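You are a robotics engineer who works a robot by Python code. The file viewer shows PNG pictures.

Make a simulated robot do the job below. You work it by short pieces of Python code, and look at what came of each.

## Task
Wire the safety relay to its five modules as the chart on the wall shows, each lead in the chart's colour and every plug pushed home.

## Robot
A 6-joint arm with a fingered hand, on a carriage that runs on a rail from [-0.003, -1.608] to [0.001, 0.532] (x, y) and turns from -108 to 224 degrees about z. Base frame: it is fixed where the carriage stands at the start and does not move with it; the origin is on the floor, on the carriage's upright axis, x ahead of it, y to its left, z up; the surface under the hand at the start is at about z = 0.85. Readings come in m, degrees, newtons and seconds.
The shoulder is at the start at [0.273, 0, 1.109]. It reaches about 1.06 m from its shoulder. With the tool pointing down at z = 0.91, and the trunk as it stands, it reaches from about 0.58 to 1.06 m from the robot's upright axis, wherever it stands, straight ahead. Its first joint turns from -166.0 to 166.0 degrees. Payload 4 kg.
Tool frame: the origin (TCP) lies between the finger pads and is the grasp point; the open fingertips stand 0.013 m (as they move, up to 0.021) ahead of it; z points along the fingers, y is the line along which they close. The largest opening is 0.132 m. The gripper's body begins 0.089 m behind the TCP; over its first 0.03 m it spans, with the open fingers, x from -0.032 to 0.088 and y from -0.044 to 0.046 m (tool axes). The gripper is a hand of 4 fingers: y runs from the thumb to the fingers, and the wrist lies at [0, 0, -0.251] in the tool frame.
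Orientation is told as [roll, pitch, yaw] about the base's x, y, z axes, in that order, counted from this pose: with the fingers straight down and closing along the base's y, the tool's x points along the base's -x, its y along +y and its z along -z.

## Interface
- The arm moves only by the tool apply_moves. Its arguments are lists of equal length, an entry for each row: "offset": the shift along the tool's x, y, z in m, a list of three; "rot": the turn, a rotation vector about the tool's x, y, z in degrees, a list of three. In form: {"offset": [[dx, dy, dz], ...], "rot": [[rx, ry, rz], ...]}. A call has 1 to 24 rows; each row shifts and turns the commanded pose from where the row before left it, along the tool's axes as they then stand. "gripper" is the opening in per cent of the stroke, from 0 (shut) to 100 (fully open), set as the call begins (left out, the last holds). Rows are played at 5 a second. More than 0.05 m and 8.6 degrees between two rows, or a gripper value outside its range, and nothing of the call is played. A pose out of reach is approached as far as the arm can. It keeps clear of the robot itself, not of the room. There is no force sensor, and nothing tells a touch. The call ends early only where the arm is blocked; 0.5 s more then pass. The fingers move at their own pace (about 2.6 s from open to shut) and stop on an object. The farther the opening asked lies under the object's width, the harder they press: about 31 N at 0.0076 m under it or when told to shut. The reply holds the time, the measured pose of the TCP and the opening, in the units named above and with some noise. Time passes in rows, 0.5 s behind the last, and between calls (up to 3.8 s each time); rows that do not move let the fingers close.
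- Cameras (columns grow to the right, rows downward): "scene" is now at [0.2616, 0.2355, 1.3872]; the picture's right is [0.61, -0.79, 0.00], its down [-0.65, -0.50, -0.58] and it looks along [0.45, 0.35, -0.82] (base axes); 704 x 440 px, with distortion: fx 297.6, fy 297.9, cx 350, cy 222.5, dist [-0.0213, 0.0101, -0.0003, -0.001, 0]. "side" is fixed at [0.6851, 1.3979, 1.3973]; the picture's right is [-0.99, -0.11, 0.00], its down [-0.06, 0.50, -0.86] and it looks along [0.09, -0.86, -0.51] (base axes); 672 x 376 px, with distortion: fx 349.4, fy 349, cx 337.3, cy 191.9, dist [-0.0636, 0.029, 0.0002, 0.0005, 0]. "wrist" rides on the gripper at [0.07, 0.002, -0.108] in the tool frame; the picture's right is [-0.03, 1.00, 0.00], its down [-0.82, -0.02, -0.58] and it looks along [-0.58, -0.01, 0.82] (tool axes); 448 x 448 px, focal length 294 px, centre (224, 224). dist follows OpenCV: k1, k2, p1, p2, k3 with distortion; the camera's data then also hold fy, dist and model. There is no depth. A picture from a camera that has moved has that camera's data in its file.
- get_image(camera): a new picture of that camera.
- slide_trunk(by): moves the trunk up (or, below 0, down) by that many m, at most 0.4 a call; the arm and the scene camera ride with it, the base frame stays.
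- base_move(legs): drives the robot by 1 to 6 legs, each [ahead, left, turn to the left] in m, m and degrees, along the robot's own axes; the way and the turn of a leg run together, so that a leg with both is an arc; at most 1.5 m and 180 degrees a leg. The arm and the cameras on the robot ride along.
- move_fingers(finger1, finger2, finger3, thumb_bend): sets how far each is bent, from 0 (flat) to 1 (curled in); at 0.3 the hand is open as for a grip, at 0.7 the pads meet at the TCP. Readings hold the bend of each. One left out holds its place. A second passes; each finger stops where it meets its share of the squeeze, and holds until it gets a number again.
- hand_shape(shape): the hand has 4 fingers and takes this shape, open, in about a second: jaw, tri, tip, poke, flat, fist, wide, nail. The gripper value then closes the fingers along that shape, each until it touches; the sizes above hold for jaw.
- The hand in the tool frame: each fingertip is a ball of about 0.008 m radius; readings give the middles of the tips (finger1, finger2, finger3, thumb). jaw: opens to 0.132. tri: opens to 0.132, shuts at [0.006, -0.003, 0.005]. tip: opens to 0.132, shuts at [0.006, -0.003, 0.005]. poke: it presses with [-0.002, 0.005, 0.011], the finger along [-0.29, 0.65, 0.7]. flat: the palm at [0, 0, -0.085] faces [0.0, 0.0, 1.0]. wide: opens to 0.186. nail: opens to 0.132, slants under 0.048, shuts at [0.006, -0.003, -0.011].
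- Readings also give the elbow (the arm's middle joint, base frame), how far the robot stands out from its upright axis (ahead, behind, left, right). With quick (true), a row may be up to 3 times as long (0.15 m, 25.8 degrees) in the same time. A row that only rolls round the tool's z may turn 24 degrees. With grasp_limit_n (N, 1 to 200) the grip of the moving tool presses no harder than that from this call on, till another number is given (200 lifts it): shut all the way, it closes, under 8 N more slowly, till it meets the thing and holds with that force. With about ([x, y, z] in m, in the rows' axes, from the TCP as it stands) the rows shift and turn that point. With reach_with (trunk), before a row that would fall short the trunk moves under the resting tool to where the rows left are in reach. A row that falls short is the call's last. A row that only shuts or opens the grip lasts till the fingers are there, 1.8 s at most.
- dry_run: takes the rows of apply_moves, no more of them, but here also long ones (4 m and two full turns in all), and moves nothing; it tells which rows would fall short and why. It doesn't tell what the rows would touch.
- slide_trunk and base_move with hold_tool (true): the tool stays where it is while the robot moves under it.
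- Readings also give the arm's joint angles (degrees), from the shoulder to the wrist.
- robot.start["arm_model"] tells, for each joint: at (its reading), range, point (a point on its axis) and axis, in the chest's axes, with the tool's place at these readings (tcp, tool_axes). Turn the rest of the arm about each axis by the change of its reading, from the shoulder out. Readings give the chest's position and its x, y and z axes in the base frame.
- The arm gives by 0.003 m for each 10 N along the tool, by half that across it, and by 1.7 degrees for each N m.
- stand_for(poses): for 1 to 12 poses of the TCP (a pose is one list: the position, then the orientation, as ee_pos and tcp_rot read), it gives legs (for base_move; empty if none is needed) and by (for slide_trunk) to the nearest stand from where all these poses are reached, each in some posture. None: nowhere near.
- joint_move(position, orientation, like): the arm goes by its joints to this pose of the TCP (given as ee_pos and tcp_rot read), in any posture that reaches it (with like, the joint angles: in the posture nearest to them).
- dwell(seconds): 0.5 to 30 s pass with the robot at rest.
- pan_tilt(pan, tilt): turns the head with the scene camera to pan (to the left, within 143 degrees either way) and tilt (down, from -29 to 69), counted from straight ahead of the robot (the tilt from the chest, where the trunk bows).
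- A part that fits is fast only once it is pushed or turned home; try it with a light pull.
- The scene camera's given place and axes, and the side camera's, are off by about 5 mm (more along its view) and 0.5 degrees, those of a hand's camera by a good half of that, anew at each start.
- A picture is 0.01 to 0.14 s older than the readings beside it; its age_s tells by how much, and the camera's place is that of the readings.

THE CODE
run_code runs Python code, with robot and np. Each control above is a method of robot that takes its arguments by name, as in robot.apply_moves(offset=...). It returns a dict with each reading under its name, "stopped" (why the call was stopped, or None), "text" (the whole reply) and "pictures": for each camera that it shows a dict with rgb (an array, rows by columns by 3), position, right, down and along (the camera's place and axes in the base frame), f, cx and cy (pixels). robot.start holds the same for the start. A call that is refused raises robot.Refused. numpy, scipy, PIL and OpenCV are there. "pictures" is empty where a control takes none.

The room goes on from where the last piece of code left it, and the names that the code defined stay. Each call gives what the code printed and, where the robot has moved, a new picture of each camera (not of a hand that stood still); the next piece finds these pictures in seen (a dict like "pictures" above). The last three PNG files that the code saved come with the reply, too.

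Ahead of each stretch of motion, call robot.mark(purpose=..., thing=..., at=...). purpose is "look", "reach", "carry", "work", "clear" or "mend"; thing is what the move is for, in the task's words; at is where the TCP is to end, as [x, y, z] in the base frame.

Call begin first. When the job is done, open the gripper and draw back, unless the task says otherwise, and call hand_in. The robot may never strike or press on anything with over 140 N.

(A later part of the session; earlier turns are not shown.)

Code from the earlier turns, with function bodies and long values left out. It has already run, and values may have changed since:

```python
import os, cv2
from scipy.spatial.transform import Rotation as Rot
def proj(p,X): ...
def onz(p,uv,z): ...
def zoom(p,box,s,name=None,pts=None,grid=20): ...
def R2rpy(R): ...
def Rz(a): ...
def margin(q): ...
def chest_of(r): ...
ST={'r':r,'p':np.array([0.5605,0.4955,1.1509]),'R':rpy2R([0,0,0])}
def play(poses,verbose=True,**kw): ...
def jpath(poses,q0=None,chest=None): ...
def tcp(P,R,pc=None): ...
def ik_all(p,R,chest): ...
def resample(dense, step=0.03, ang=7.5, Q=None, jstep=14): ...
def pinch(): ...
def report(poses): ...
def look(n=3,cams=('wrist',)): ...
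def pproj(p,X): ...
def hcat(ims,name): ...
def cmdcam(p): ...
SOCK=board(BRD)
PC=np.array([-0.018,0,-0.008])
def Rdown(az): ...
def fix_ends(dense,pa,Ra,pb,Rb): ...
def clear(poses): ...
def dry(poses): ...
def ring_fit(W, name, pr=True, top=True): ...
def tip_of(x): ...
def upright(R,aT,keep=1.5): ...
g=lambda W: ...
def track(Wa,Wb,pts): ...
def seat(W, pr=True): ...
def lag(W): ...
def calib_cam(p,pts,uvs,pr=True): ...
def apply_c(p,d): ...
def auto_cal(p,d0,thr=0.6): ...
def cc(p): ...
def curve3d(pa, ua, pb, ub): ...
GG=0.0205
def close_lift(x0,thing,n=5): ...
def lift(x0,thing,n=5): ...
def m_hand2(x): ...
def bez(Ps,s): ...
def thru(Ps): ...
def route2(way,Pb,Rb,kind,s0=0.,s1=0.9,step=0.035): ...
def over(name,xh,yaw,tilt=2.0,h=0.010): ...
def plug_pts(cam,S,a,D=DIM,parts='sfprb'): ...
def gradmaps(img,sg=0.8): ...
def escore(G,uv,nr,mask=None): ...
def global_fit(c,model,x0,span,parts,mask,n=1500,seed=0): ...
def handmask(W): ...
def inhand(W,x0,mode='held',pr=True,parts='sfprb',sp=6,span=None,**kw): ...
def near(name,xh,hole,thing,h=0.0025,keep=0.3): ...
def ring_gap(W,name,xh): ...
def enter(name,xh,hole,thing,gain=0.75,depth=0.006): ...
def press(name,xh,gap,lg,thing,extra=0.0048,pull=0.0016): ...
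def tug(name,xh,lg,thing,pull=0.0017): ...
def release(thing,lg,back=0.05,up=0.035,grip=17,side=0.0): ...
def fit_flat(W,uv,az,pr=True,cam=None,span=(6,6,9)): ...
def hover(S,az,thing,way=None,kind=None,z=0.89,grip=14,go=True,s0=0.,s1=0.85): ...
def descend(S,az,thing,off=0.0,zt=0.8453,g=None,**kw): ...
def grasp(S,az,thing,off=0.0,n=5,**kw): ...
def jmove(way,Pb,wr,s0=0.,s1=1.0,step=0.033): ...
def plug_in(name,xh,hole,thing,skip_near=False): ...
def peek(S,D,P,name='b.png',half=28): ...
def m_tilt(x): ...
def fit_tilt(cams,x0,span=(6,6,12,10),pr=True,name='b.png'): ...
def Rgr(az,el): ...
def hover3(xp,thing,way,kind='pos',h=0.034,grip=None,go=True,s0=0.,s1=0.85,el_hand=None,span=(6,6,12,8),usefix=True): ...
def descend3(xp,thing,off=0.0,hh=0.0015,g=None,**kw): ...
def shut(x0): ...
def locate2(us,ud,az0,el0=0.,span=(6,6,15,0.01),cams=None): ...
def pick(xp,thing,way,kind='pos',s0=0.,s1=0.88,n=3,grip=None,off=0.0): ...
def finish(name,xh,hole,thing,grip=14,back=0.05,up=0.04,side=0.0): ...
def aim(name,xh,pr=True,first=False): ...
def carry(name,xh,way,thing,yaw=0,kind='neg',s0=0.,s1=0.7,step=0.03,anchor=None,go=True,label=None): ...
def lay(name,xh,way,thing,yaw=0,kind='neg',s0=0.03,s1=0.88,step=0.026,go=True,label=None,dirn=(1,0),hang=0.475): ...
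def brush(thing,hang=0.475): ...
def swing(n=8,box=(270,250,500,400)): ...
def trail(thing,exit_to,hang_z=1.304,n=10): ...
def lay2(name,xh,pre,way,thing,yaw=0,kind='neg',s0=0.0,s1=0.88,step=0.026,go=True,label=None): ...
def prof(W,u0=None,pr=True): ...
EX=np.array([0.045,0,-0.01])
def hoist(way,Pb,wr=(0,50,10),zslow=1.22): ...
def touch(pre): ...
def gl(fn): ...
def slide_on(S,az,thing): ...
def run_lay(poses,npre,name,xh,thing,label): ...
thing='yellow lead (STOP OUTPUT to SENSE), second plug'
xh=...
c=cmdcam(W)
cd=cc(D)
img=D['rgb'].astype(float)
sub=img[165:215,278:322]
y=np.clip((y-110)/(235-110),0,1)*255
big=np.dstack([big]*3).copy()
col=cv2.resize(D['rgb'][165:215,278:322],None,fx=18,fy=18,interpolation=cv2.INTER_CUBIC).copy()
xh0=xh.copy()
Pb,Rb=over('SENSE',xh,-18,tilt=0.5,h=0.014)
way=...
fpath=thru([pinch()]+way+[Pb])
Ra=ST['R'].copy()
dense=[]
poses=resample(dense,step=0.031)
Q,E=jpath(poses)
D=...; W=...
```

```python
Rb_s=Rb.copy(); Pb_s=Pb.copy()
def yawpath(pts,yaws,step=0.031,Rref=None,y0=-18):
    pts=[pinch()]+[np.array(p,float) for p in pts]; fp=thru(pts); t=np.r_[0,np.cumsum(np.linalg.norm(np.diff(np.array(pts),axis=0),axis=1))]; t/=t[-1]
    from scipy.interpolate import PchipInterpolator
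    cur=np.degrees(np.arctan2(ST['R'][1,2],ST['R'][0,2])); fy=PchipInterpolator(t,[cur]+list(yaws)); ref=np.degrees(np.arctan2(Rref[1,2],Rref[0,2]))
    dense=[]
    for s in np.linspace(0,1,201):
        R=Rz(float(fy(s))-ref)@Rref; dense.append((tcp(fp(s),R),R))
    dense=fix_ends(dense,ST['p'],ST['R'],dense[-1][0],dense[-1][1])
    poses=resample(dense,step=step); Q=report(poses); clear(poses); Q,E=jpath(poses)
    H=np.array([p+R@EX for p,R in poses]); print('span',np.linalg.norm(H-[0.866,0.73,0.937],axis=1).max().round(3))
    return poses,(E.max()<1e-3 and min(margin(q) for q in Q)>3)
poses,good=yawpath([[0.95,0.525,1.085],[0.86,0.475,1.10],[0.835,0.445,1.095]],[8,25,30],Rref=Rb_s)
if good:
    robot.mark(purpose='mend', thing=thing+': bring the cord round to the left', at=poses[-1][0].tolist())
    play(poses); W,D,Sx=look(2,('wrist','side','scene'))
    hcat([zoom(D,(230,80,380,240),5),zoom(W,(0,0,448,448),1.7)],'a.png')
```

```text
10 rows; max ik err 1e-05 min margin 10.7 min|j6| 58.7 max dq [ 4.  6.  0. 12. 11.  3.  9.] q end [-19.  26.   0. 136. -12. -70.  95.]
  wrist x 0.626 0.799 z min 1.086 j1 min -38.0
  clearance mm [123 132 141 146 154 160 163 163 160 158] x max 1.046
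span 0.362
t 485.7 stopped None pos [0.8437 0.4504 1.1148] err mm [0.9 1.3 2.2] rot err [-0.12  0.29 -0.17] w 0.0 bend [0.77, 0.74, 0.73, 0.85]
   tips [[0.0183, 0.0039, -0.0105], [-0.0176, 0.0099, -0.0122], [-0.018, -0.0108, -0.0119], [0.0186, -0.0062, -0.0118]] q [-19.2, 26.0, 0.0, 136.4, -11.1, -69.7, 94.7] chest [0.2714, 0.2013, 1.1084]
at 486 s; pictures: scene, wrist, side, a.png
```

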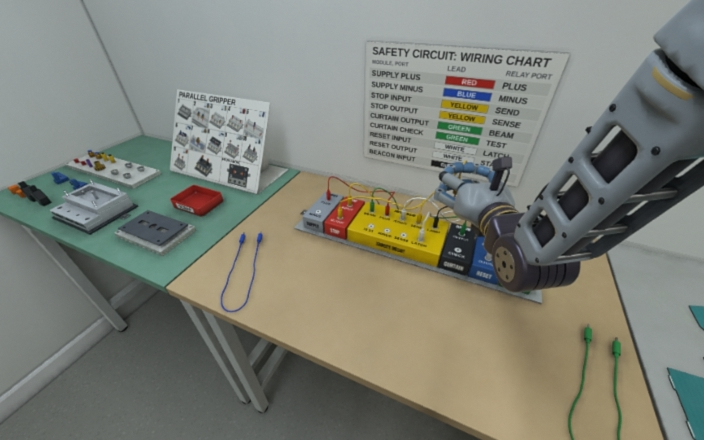

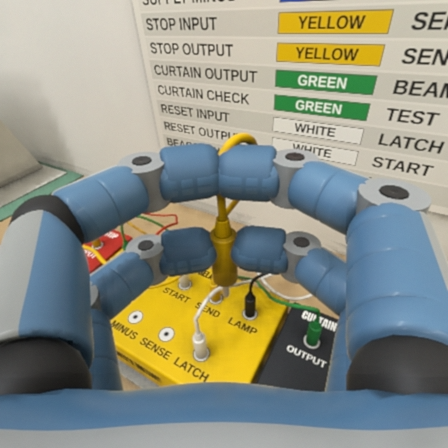

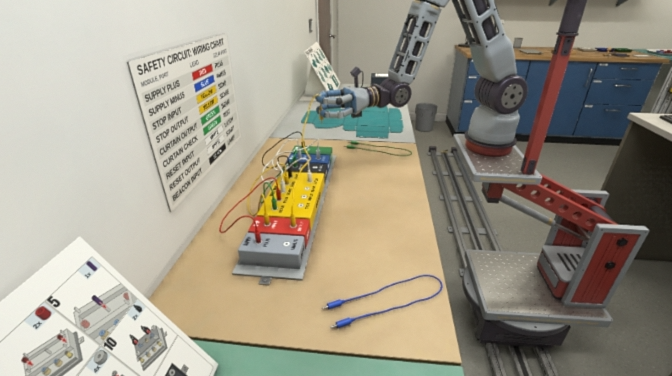

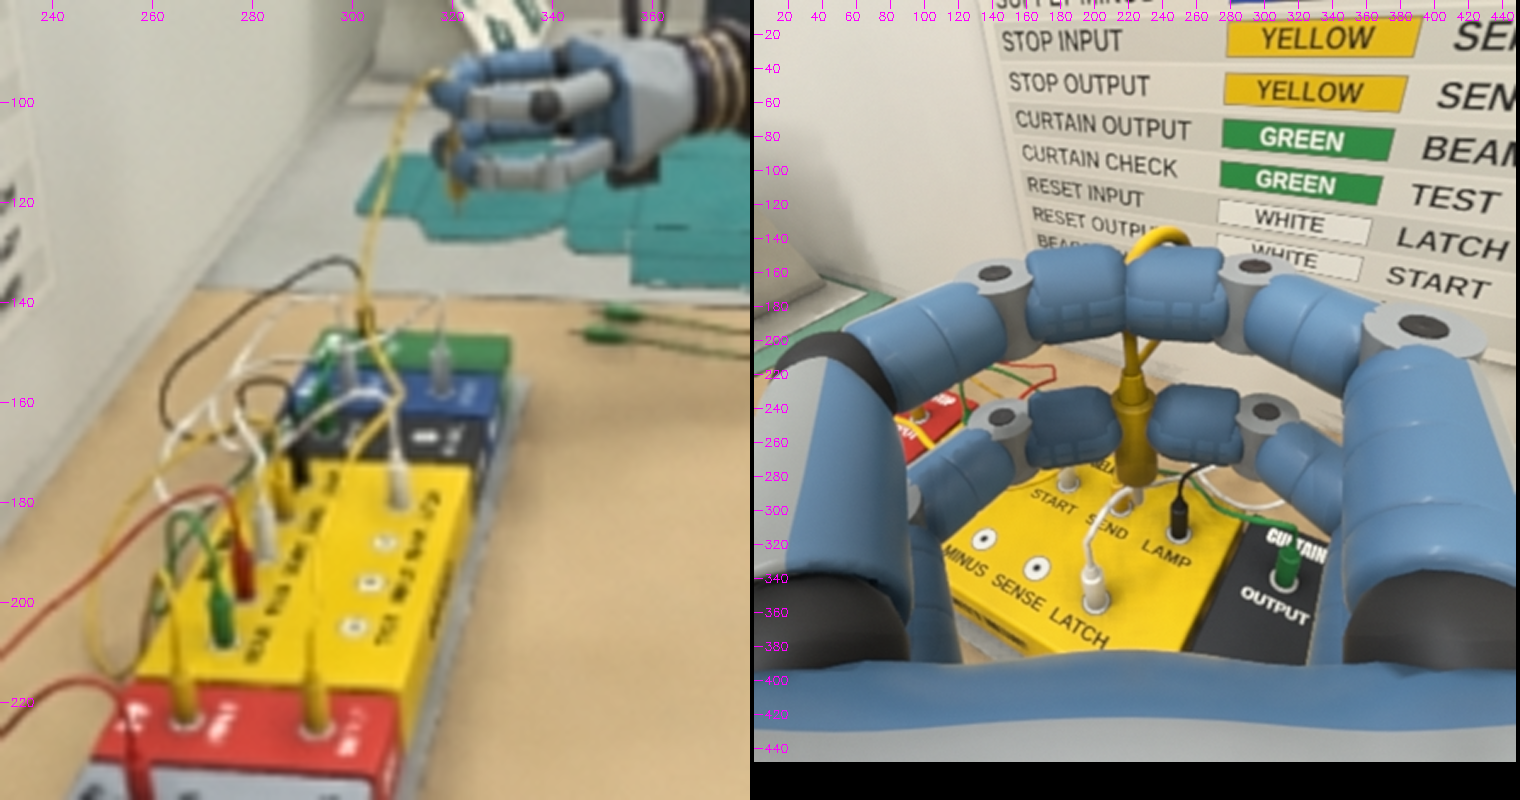

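```python
poses,good=yawpath([[0.90,0.44,1.085],[1.0,0.475,1.075],[1.06,0.54,1.065],[1.07,0.59,1.055]],[25,15,5,0],Rref=Rb_s)
if good:
    robot.mark(purpose='mend', thing=thing+': lay the slack behind the far row', at=poses[-1][0].tolist())
    play(poses); W,D,Sx=look(2,('wrist','side','scene'))
    hcat([zoom(D,(190,100,340,260),5),zoom(W,(0,0,448,448),1.7)],'a.png')
```

```text
12 rows; max ik err 1e-05 min margin 12.5 min|j6| 50.3 max dq [3. 3. 0. 7. 9. 3. 7.] q end [-35.  56.   0.  76.  48. -51.  58.]
  wrist x 0.637 0.828 z min 1.084 j1 min -35.0
  clearance mm [156 151 147 144 141 142 140 137 133 128 123 121] x max 1.077
span 0.362
t 488.5 stopped None pos [1.0786 0.5897 1.0742] err mm [-0.2  0.1  1.6] rot err [-0.04  0.34 -0.37] w 0.0 bend [0.77, 0.74, 0.73, 0.85]
   tips [[0.0183, 0.0039, -0.0105], [-0.0176, 0.0099, -0.0122], [-0.018, -0.0108, -0.0119], [0.019, -0.005, -0.0112]] q [-34.9, 56.3, 0.0, 76.4, 48.2, -50.8, 57.9] chest [0.2714, 0.2012, 1.1085]
at 489 s; pictures: scene, wrist, side, a.png
```

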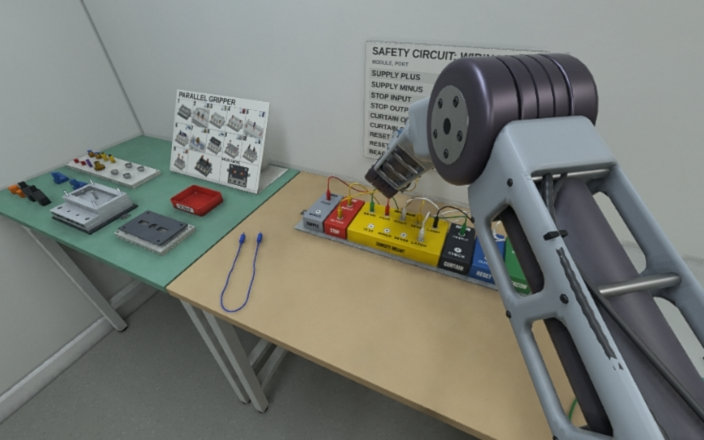

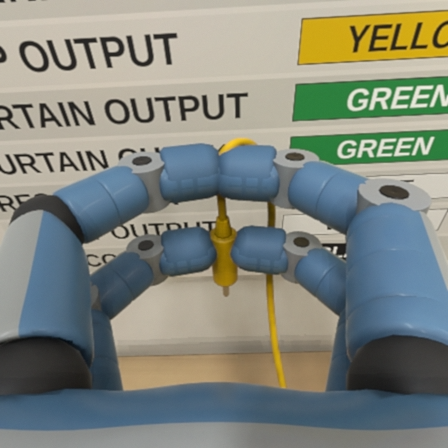

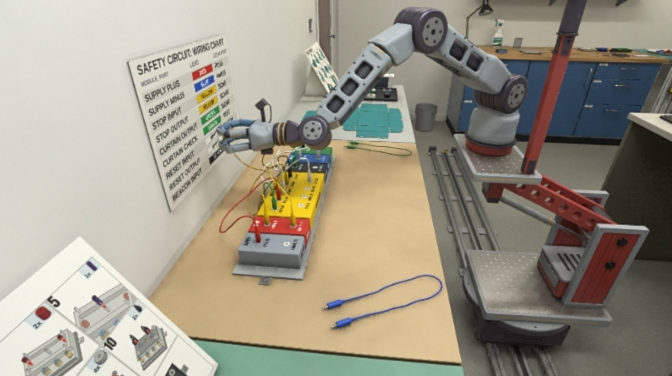

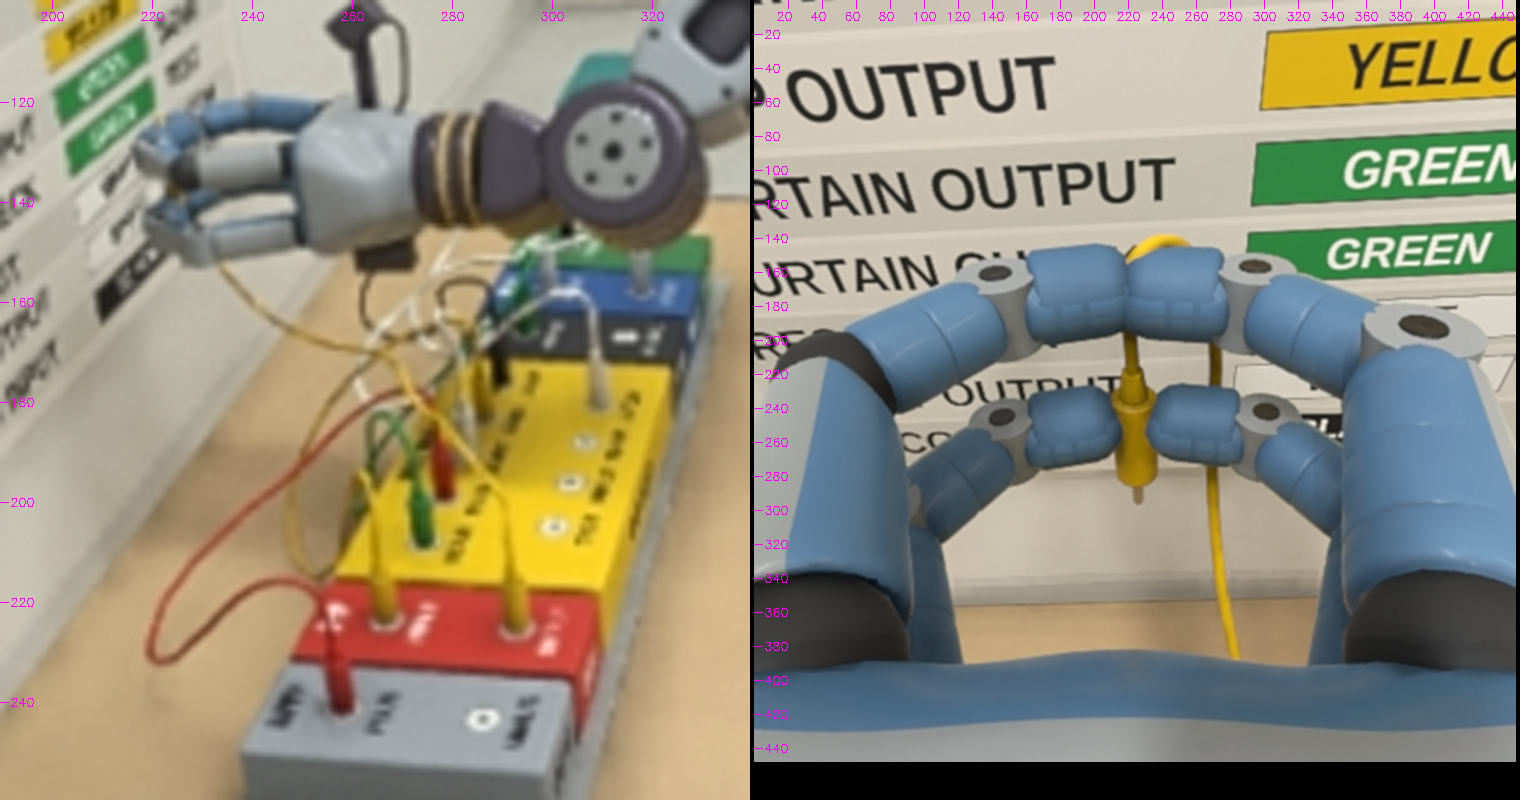

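```python
poses,good=yawpath([[1.03,0.585,1.048],[0.96,0.563,1.048],[0.89,0.551,1.017],Pb_s],[-3,-8,-15,np.degrees(np.arctan2(Rb_s[1,2],Rb_s[0,2]))],step=0.022,Rref=Rb_s)
if good:
    robot.mark(purpose='carry', thing=thing+', to SENSE', at=poses[-1][0].tolist())
    play(poses); W,xh,hole,ims=aim('SENSE',xh0); D=look(3,('side',))
    hcat([zoom(D,(230,130,340,240),7),zoom(W,(90,90,360,380),2.7),ims[1]],'a.png')
```

```text
14 rows; max ik err 0.0 min margin 36.2 min|j6| 52.2 max dq [2. 2. 0. 4. 3. 3. 2.] q end [-49.  57.   0. 101.  69. -79.  70.]
  wrist x 0.639 0.819 z min 0.978 j1 min -49.0
  clearance mm [119 115 114 114 115 111 107 101  90  75  55  35  19  12] x max 1.068
span 0.301
t 491.7 stopped None pos [0.8799 0.544  0.9698] err mm [2.5 0.7 3.6] rot err [-0.01 -0.    0.01] w 0.0 bend [0.77, 0.74, 0.73, 0.85]
   tips [[0.0183, 0.0039, -0.0105], [-0.0176, 0.0099, -0.0122], [-0.018, -0.0108, -0.0119], [0.019, -0.005, -0.0112]] q [-48.7, 56.5, 0.0, 100.6, 69.6, -78.8, 69.8] chest [0.2713, 0.2012, 1.1085]
lag mm [1.6 1.2 2.3]
in hand g,y,h,pitch,yaw,r [ 19.83   0.02  -1.53 -86.98   0.35   5.79] rms 0.19 score 2.58 tip [-51.86   0.22  -7.75]
hole [0.8638 0.5458 0.8996] vs board [-2.2 -1.7 -2.6] ring by size z 0.8965 hole-tip mm [ -4.29  -1.43 -15.11] axis [ 0.012  0.013 -1.   ]
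at 492 s; pictures: scene, wrist, side, a.png
```

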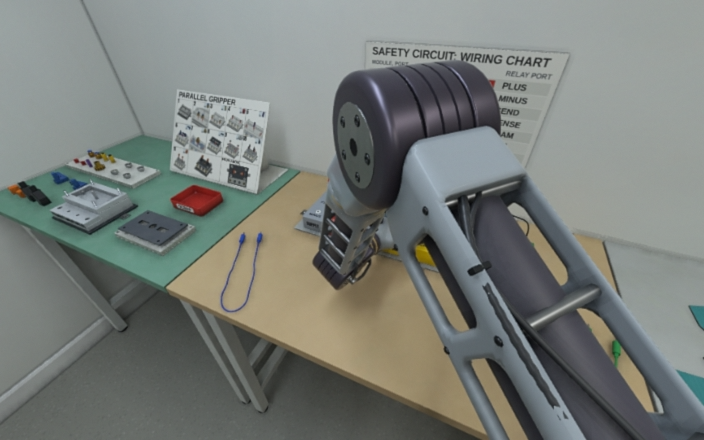

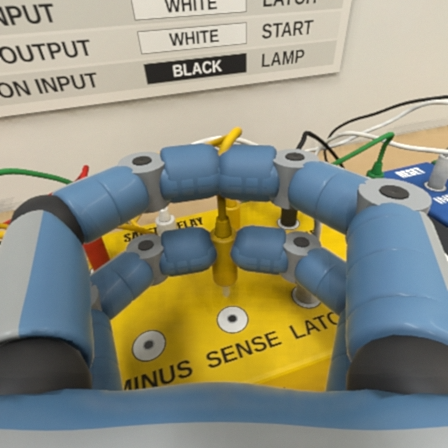

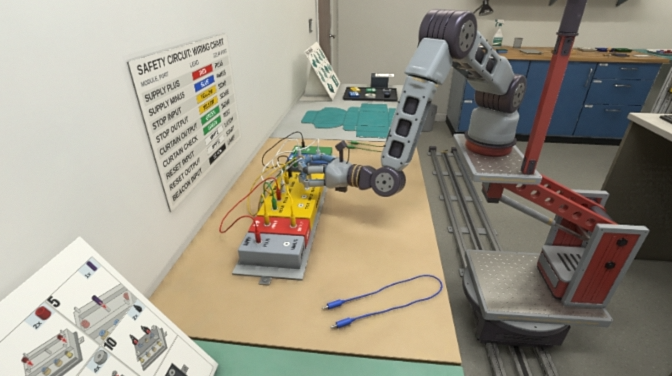

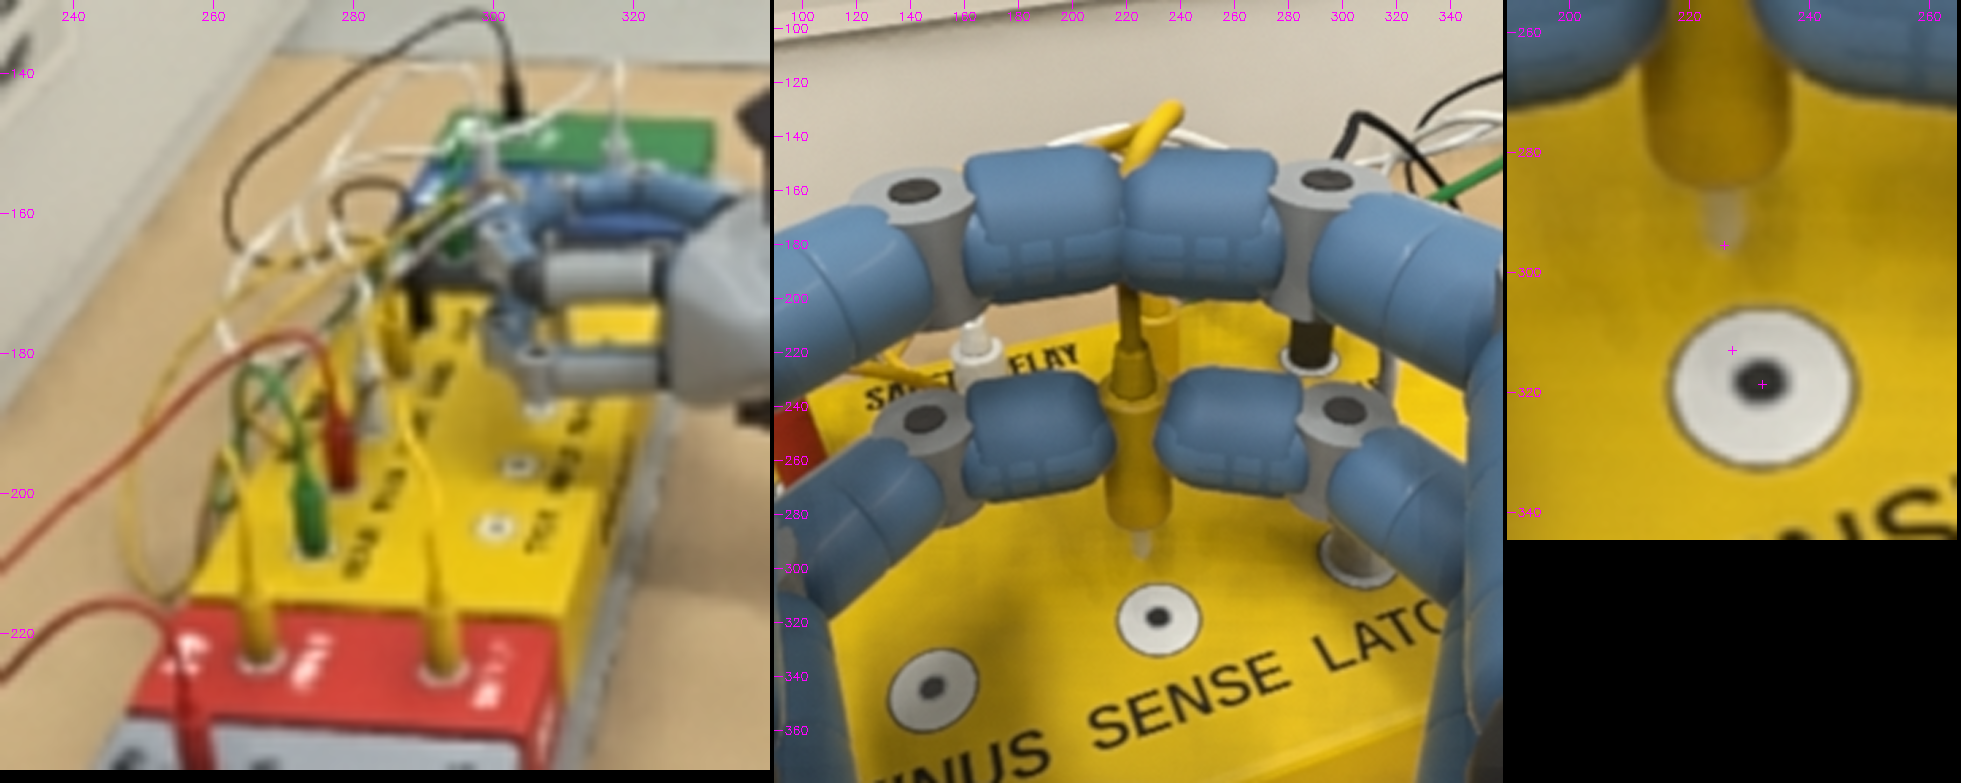

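```python
xh,lg,out=finish('SENSE',xh,hole,thing)
if out: W,D,Sx=out
```

```text
t 492.8 stopped None pos [0.8765 0.5433 0.9549] err mm [2.5 0.9 1.5] rot err [ 0.07  0.14 -0.27] w 0.0 bend [0.77, 0.74, 0.73, 0.85]
   tips [[0.0183, 0.0039, -0.0105], [-0.0176, 0.0099, -0.0122], [-0.018, -0.0108, -0.0119], [0.019, -0.005, -0.0112]] q [-48.9, 57.4, 0.0, 100.7, 69.9, -78.4, 69.8] chest [0.2714, 0.2012, 1.1084]
lag mm [1.9 1.3 1. ]
in hand g,y,h,pitch,yaw,r [ 19.86  -0.02  -1.53 -87.15   0.3    5.83] rms 0.39 score 2.57 tip [-51.89   0.16  -7.84]
hole [0.8643 0.5458 0.8996] vs board [-1.7 -1.7 -2.6] ring by size z 0.897 hole-tip mm [ 0.57 -0.13 -2.48] axis [-0.007  0.003 -1.   ]
t 494.2 stopped None pos [0.8758 0.5432 0.9475] err mm [1.4 0.9 2.6] rot err [0.22 0.08 0.03] w 0.0 bend [0.77, 0.74, 0.73, 0.85]
   tips [[0.0183, 0.0039, -0.0105], [-0.0176, 0.0099, -0.0122], [-0.0185, -0.0107, -0.0107], [0.019, -0.005, -0.0112]] q [-48.9, 58.3, 0.0, 100.4, 69.8, -78.6, 70.6] chest [0.2713, 0.2012, 1.1085]
lag mm [0.5 1.1 2.1]
in hand g,y,h,pitch,yaw,r [ 19.25  -0.05  -1.53 -85.84  -0.22   5.84] rms 0.33 score 2.72 tip [-51.27  -0.18  -7.12]
gap shoulder-ring mm 8.4 side 0.0 score 33.6
t 495.6 stopped None pos [0.8748 0.5441 0.9399] err mm [0.4 1.8 6.6] rot err [ 0.19 -0.14 -0.07] w 0.0 bend [0.77, 0.74, 0.74, 0.86]
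   tips [[0.0188, 0.0034, -0.0122], [-0.0185, 0.0102, -0.0105], [-0.0185, -0.0107, -0.0107], [0.0185, -0.0045, -0.0119]] q [-48.9, 59.4, 0.0, 99.9, 69.7, -79.0, 71.2] chest [0.2711, 0.2011, 1.1085]
lag mm [0.  1.6 5.8]
in hand g,y,h,pitch,yaw,r [ 19.44  -0.04  -1.53 -85.84  -0.81   5.82] rms 0.29 score 3.36 tip [-51.46  -0.51  -7.1 ]
gap shoulder-ring mm -0.4 side 0.0 score 28.9
t 496.5 stopped None pos [0.8755 0.5427 0.9409] err mm [1.1 0.4 0.1] rot err [ 0.1   0.13 -0.17] w 0.0 bend [0.77, 0.74, 0.74, 0.86]
   tips [[0.0188, 0.0034, -0.0122], [-0.0185, 0.0102, -0.0105], [-0.0185, -0.0107, -0.0107], [0.0185, -0.0045, -0.0119]] q [-48.9, 59.0, 0.0, 100.2, 69.7, -78.9, 70.9] chest [0.2717, 0.2014, 1.1083]
lag mm [0.7 1.  0.3]
in hand g,y,h,pitch,yaw,r [ 20.31  -0.13  -1.53 -86.11  -1.07   5.85] rms 0.33 score 3.11 tip [-52.33  -0.77  -7.2 ]
gap shoulder-ring mm 1.2 side 0.0 score 29.1
check the pull
in hand g,y,h,pitch,yaw,r [ 20.33  -0.12  -1.53 -86.15  -1.     5.85] rms 0.35 score 3.17 tip [-52.35  -0.72  -7.22]
gap shoulder-ring mm 1.2 side 0.0 score 29.8
not released
at 497 s; pictures: scene, wrist, side, a.png
```

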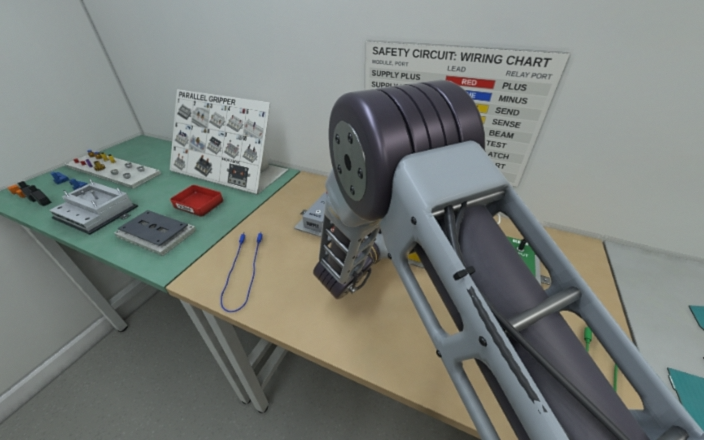

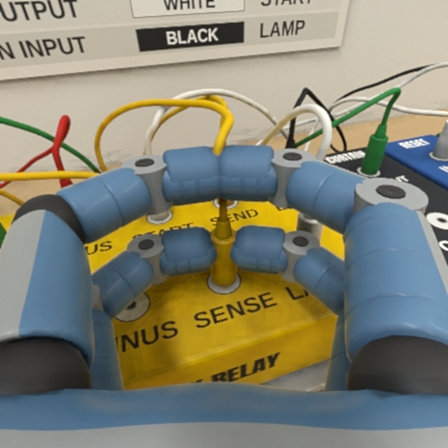

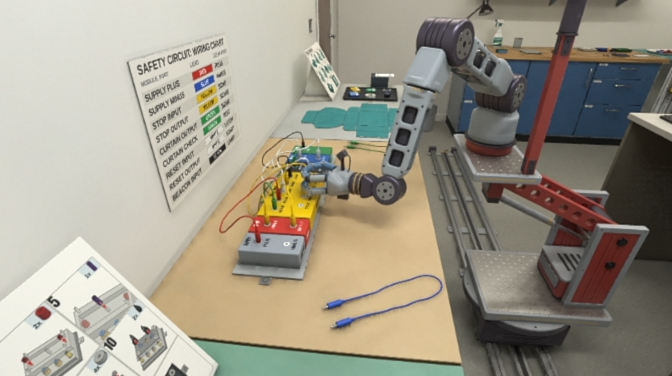

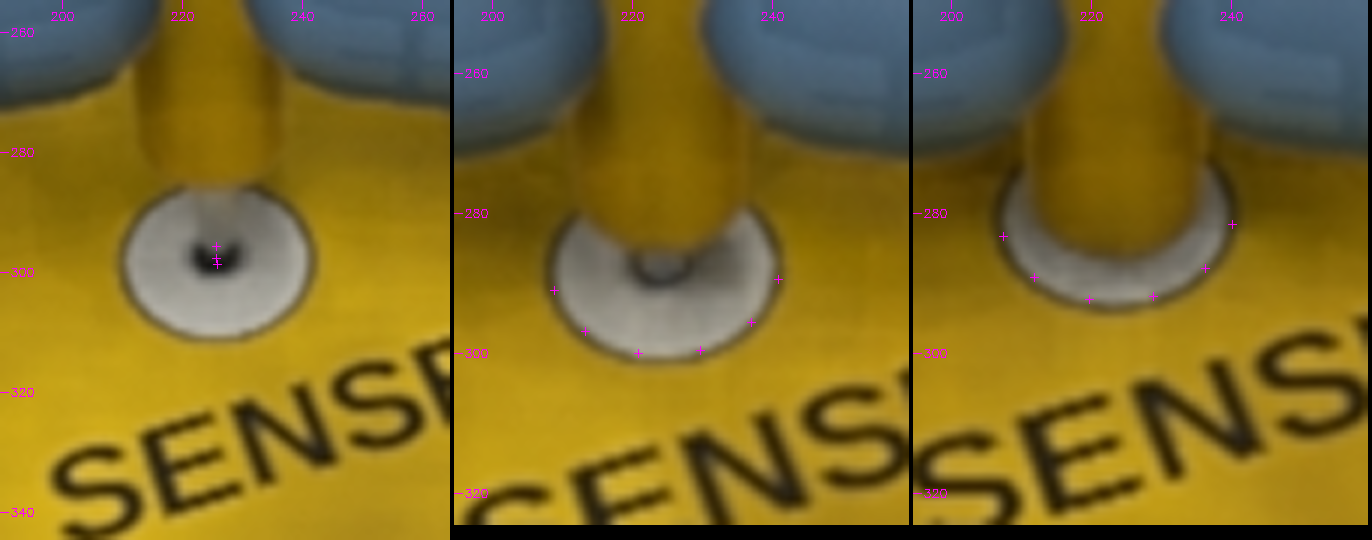

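```python
def lift_clear(name,xh,thing,dz=0.0165):
    p1=ST['p'].copy(); poses=[(p1+[0,0,dz*k],ST['R']) for k in (0.15,0.35,0.6,0.85,1.0)]
    robot.mark(purpose='work', thing=thing+': lift clear to press again', at=poses[-1][0].tolist()); play(poses)
    W,xh,hole,ims=aim(name,xh); hcat(ims,'a.png'); return W,xh,hole
W,xh,hole=lift_clear('SENSE',xh,thing)
```

```text
t 498.1 stopped None pos [0.8749 0.5448 0.9587] err mm [0.5 2.5 1.4] rot err [ 0.11  0.13 -0.17] w 0.0 bend [0.77, 0.74, 0.74, 0.86]
   tips [[0.0188, 0.0034, -0.0122], [-0.0185, 0.0102, -0.0105], [-0.0185, -0.0107, -0.0107], [0.0178, -0.0042, -0.0122]] q [-48.9, 56.9, 0.0, 101.0, 70.0, -78.4, 69.7] chest [0.2714, 0.2012, 1.1085]
lag mm [0.1 1.5 1.2]
in hand g,y,h,pitch,yaw,r [ 20.19   0.07  -1.53 -87.55  -0.72   5.83] rms 0.45 score 2.35 tip [-52.22  -0.36  -8.06]
hole [0.8655 0.546  0.8996] vs board [-0.5 -1.5 -2.6] ring by size z 0.8972 hole-tip mm [ 1.4  -0.39 -5.99] axis [-0.009  0.022 -1.   ]
at 500 s; pictures: scene, wrist, side, a.png
```

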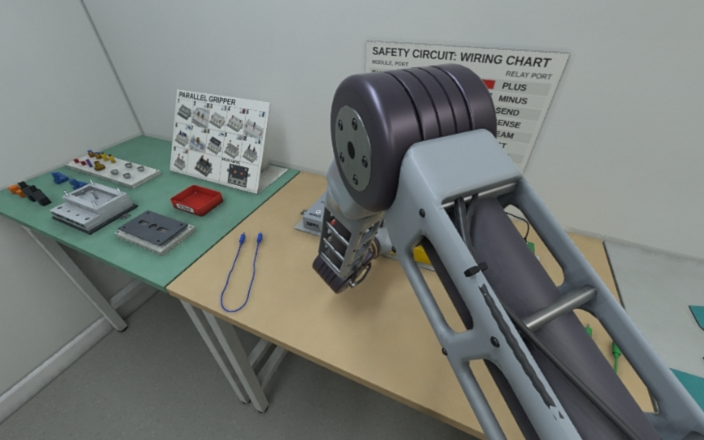

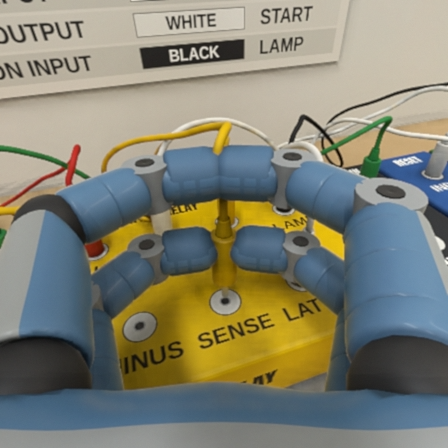

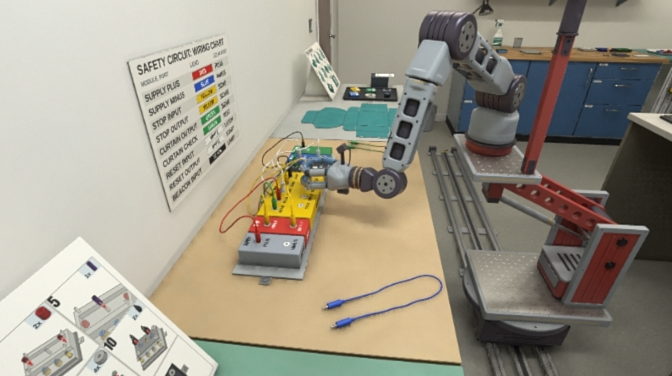

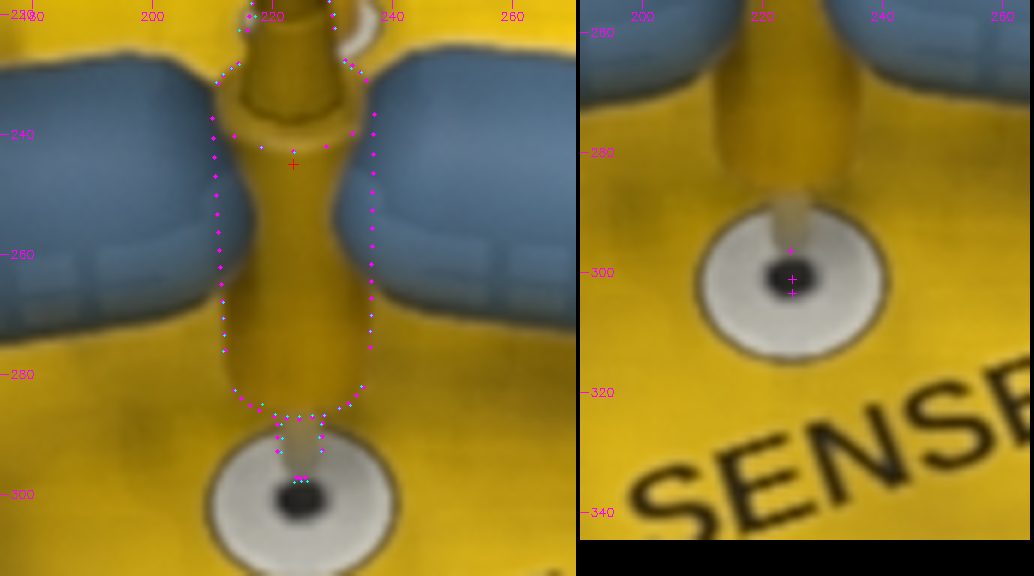

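```python
xh,lg,out=finish('SENSE',xh,hole,thing)
if out: W,D,Sx=out
```

```text
t 501.0 stopped None pos [0.8762 0.5432 0.9539] err mm [0.6 0.2 0. ] rot err [ 0.14 -0.06 -0.14] w 0.0 bend [0.77, 0.74, 0.74, 0.86]
   tips [[0.0188, 0.0034, -0.0122], [-0.0185, 0.0102, -0.0105], [-0.0185, -0.0107, -0.0107], [0.0178, -0.0042, -0.0122]] q [-48.8, 57.8, 0.0, 100.4, 69.7, -79.2, 69.1] chest [0.2715, 0.2013, 1.1084]
lag mm [0.4 0.1 0.5]
in hand g,y,h,pitch,yaw,r [ 20.22   0.1   -1.52 -87.68  -1.18   5.73] rms 0.36 score 2.43 tip [-52.24  -0.61  -8.14]
hole [0.8652 0.5462 0.8996] vs board [-0.8 -1.3 -2.6] ring by size z 0.8973 hole-tip mm [-0.25 -0.11 -2.48] axis [-0.005  0.01  -1.   ]
t 502.7 stopped None pos [0.8751 0.5444 0.949 ] err mm [-0.3  1.5  3.6] rot err [ 0.15 -0.16 -0.15] w 0.0 bend [0.77, 0.74, 0.74, 0.86]
   tips [[0.0188, 0.0034, -0.0122], [-0.0185, 0.0102, -0.0105], [-0.0185, -0.0107, -0.0107], [0.0178, -0.0042, -0.0122]] q [-48.9, 58.6, 0.0, 100.0, 69.6, -79.4, 69.5] chest [0.2712, 0.2012, 1.1085]
lag mm [-0.2  1.6  3.5]
in hand g,y,h,pitch,yaw,r [ 19.88   0.1   -1.52 -86.88  -0.74   5.79] rms 0.19 score 2.89 tip [-51.91  -0.34  -7.68]
gap shoulder-ring mm 9.6 side 0.6 score 32.7
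NOT entered?
at 503 s; pictures: scene, wrist, side, a.png
```

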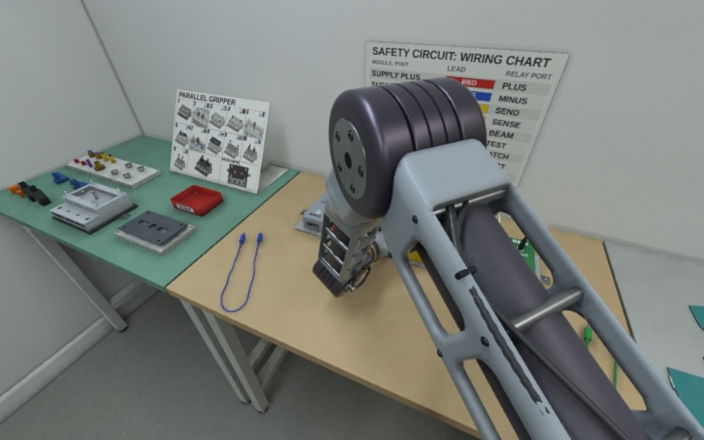

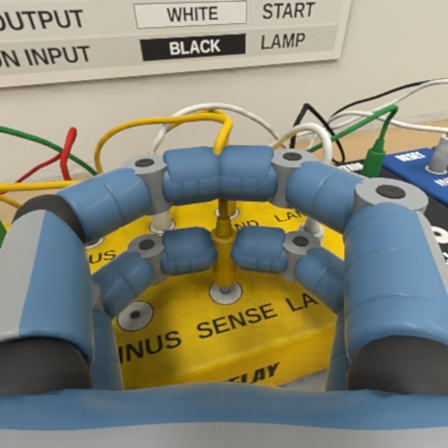

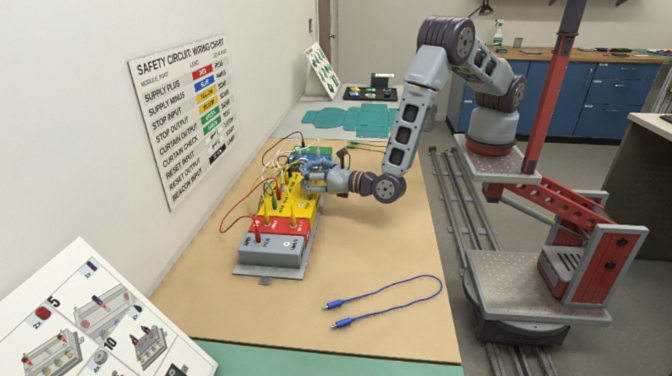

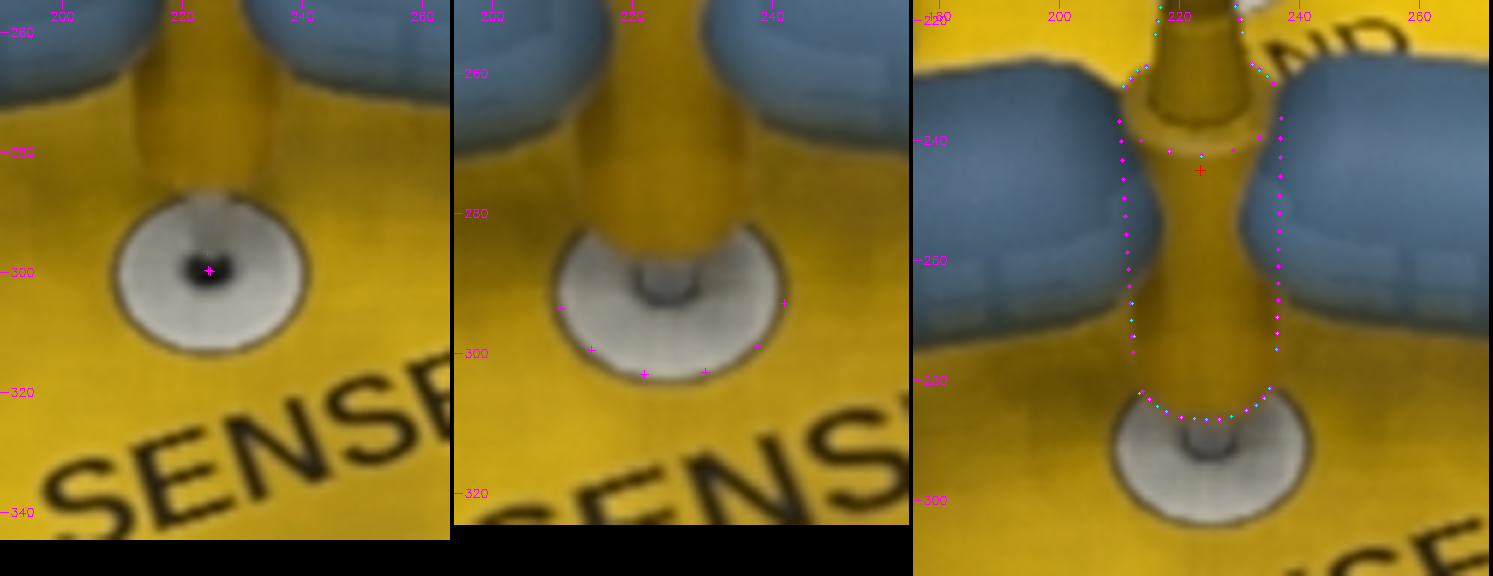

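```python
t=thing+' into SENSE'
W=look(2); lg=lag(W); x2,gap,ims=ring_gap(W,'SENSE',xh)
W,x2,gap,lg,ims=press('SENSE',x2,gap,lg,t,extra=0.0052); prof(W,224); o=[ims[1]]
if gap<0.001:
    W,x2,gap,lg,ims=tug('SENSE',x2,lg,t); prof(W,224); o.append(ims[1])
hcat(o,'a.png')
```

```text
lag mm [-0.2  1.6  3.5]
in hand g,y,h,pitch,yaw,r [ 19.9    0.09  -1.52 -86.76  -0.75   5.78] rms 0.21 score 2.95 tip [-51.93  -0.35  -7.61]
gap shoulder-ring mm 9.6 side 0.6 score 32.2
t 504.2 stopped None pos [0.8755 0.5439 0.9396] err mm [0.1 1.  6.6] rot err [ 0.35 -0.09 -0.05] w 0.0 bend [0.77, 0.74, 0.74, 0.86]
   tips [[0.0188, 0.0034, -0.0122], [-0.0185, 0.0102, -0.0105], [-0.0182, -0.01, -0.0117], [0.0178, -0.0042, -0.0122]] q [-48.9, 59.8, 0.0, 99.5, 69.5, -79.6, 70.3] chest [0.271, 0.2012, 1.1086]
lag mm [-0.7  1.5  5.8]
in hand g,y,h,pitch,yaw,r [ 19.45   0.12  -1.52 -87.59  -0.65   5.81] rms 0.29 score 3.25 tip [-51.49  -0.26  -8.12]
gap shoulder-ring mm 0.0 side 0.0 score 29.6
[[272 273 274 275 276 277 278 279 280 281 282 283 284 285 286 287 288 289 290 291 292 293 294 295 296 297 298 299 300 301 302 303]
 [ 72  73  73  72  71  69  69  68  67  65  65  64  62  66  93 130 139 148 136  90  98 110 109 111 114 114 115 115 116 118 117 110]]
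t 504.8 stopped None pos [0.8757 0.5438 0.94  ] err mm [ 0.3  0.9 -0.5] rot err [ 0.18  0.14 -0.05] w 0.0 bend [0.77, 0.74, 0.74, 0.86]
   tips [[0.0188, 0.0034, -0.0122], [-0.0185, 0.0102, -0.0105], [-0.0183, -0.0113, -0.0107], [0.0178, -0.0042, -0.0122]] q [-48.9, 59.5, 0.0, 99.8, 69.6, -79.3, 70.0] chest [0.2715, 0.2014, 1.1083]
lag mm [-0.4  1.4 -1. ]
in hand g,y,h,pitch,yaw,r [ 20.02   0.12  -1.53 -87.29  -0.91   5.84] rms 0.33 score 3.31 tip [-52.05  -0.42  -7.92]
gap shoulder-ring mm 0.0 side 0.0 score 30.2
[[272 273 274 275 276 277 278 279 280 281 282 283 284 285 286 287 288 289 290 291 292 293 294 295 296 297 298 299 300 301 302 303]
 [ 75  76  75  74  73  72  71  70  69  68  68  67  67  68  72  98 126 143 144 130  92 107 113 112 114 115 116 116 117 118 119 115]]
at 505 s; pictures: scene, wrist, side, a.png
```

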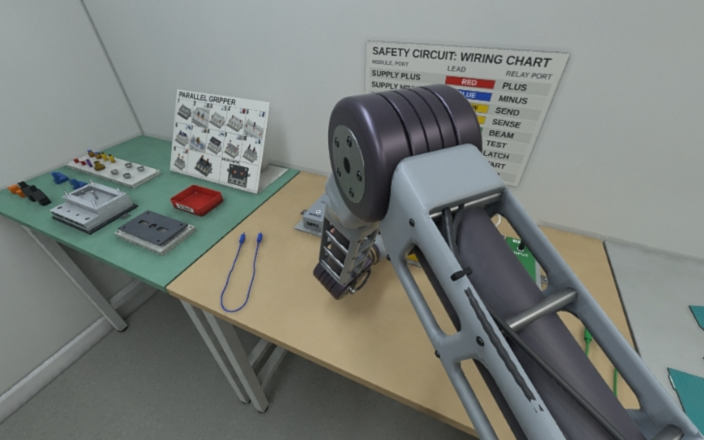

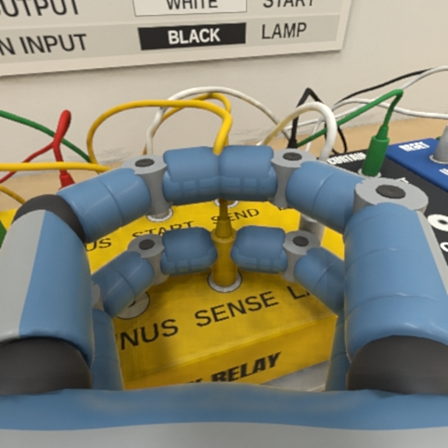

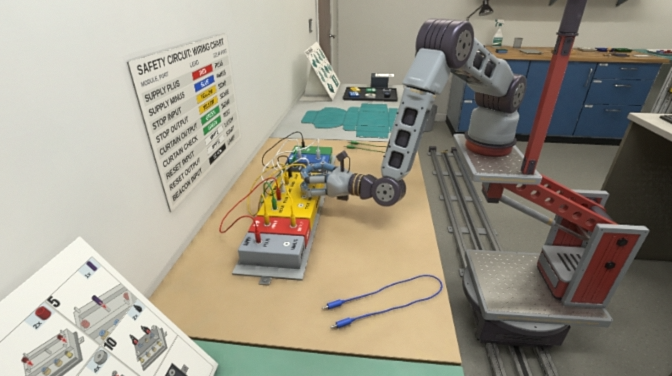

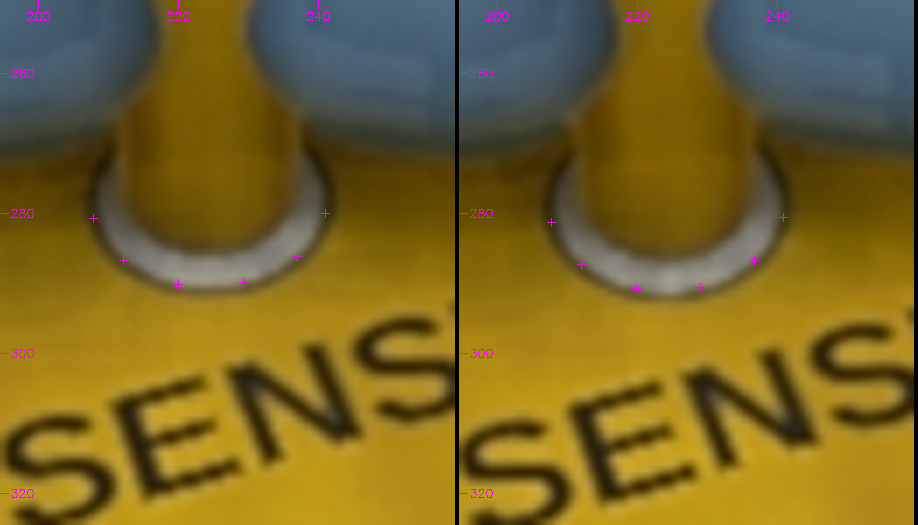

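```python
W,D,Sx=release(thing,lg,back=0.05,up=0.04,grip=14)
cs,cd=cc(Sx),cc(D)
xb1=fit_tilt([cs,cd],[760,930,28,0],span=(6,6,8,0.01),name='b.png')
xb2=fit_tilt([cs,cd],[738,975,28,0],span=(6,6,8,0.01),name='c.png')
for xp_ in (xb1,xb2):
    S,a,_=m_tilt(xp_); Rb=Rdown(xp_[2]); p=tcp(np.r_[(S-GG*a)[:2],0.8533],Rb)
    print([q.round(0) for q in ik_all(p,Rb,chest_of(ST['r']))], np.linalg.norm(p[:2]-[0,0.2]))
print(robot.stand_for(poses=[list(p)+list(R2rpy(Rb))])['text'])
```

```text
t 506.7 stopped None pos [0.8292 0.5594 0.9814] err mm [1.3 1.  1.9] rot err [ 0.18 -0.06 -0.05] w 0.0197 bend [0.7, 0.7, 0.7, 0.54]
   tips [[0.0178, 0.0177, -0.0114], [-0.0181, 0.0182, -0.0105], [-0.0187, -0.0179, -0.0106], [0.0184, -0.0185, -0.0114]] q [-53.7, 53.6, 0.0, 105.0, 74.2, -81.0, 69.0] chest [0.2714, 0.2012, 1.1084]
plug x,y,az,el [758.65 929.15  27.22  -0.  ] score 5.49
plug x,y,az,el [736.47 972.46  27.97   0.  ] score 5.26
[] 1.0154112452984363
[] 1.0308181046624285
legs: [[0.0023, 0.2938, 0.0]]
by: 0.0
at 507 s; pictures: scene, wrist, side, a.png, b.png, c.png
```

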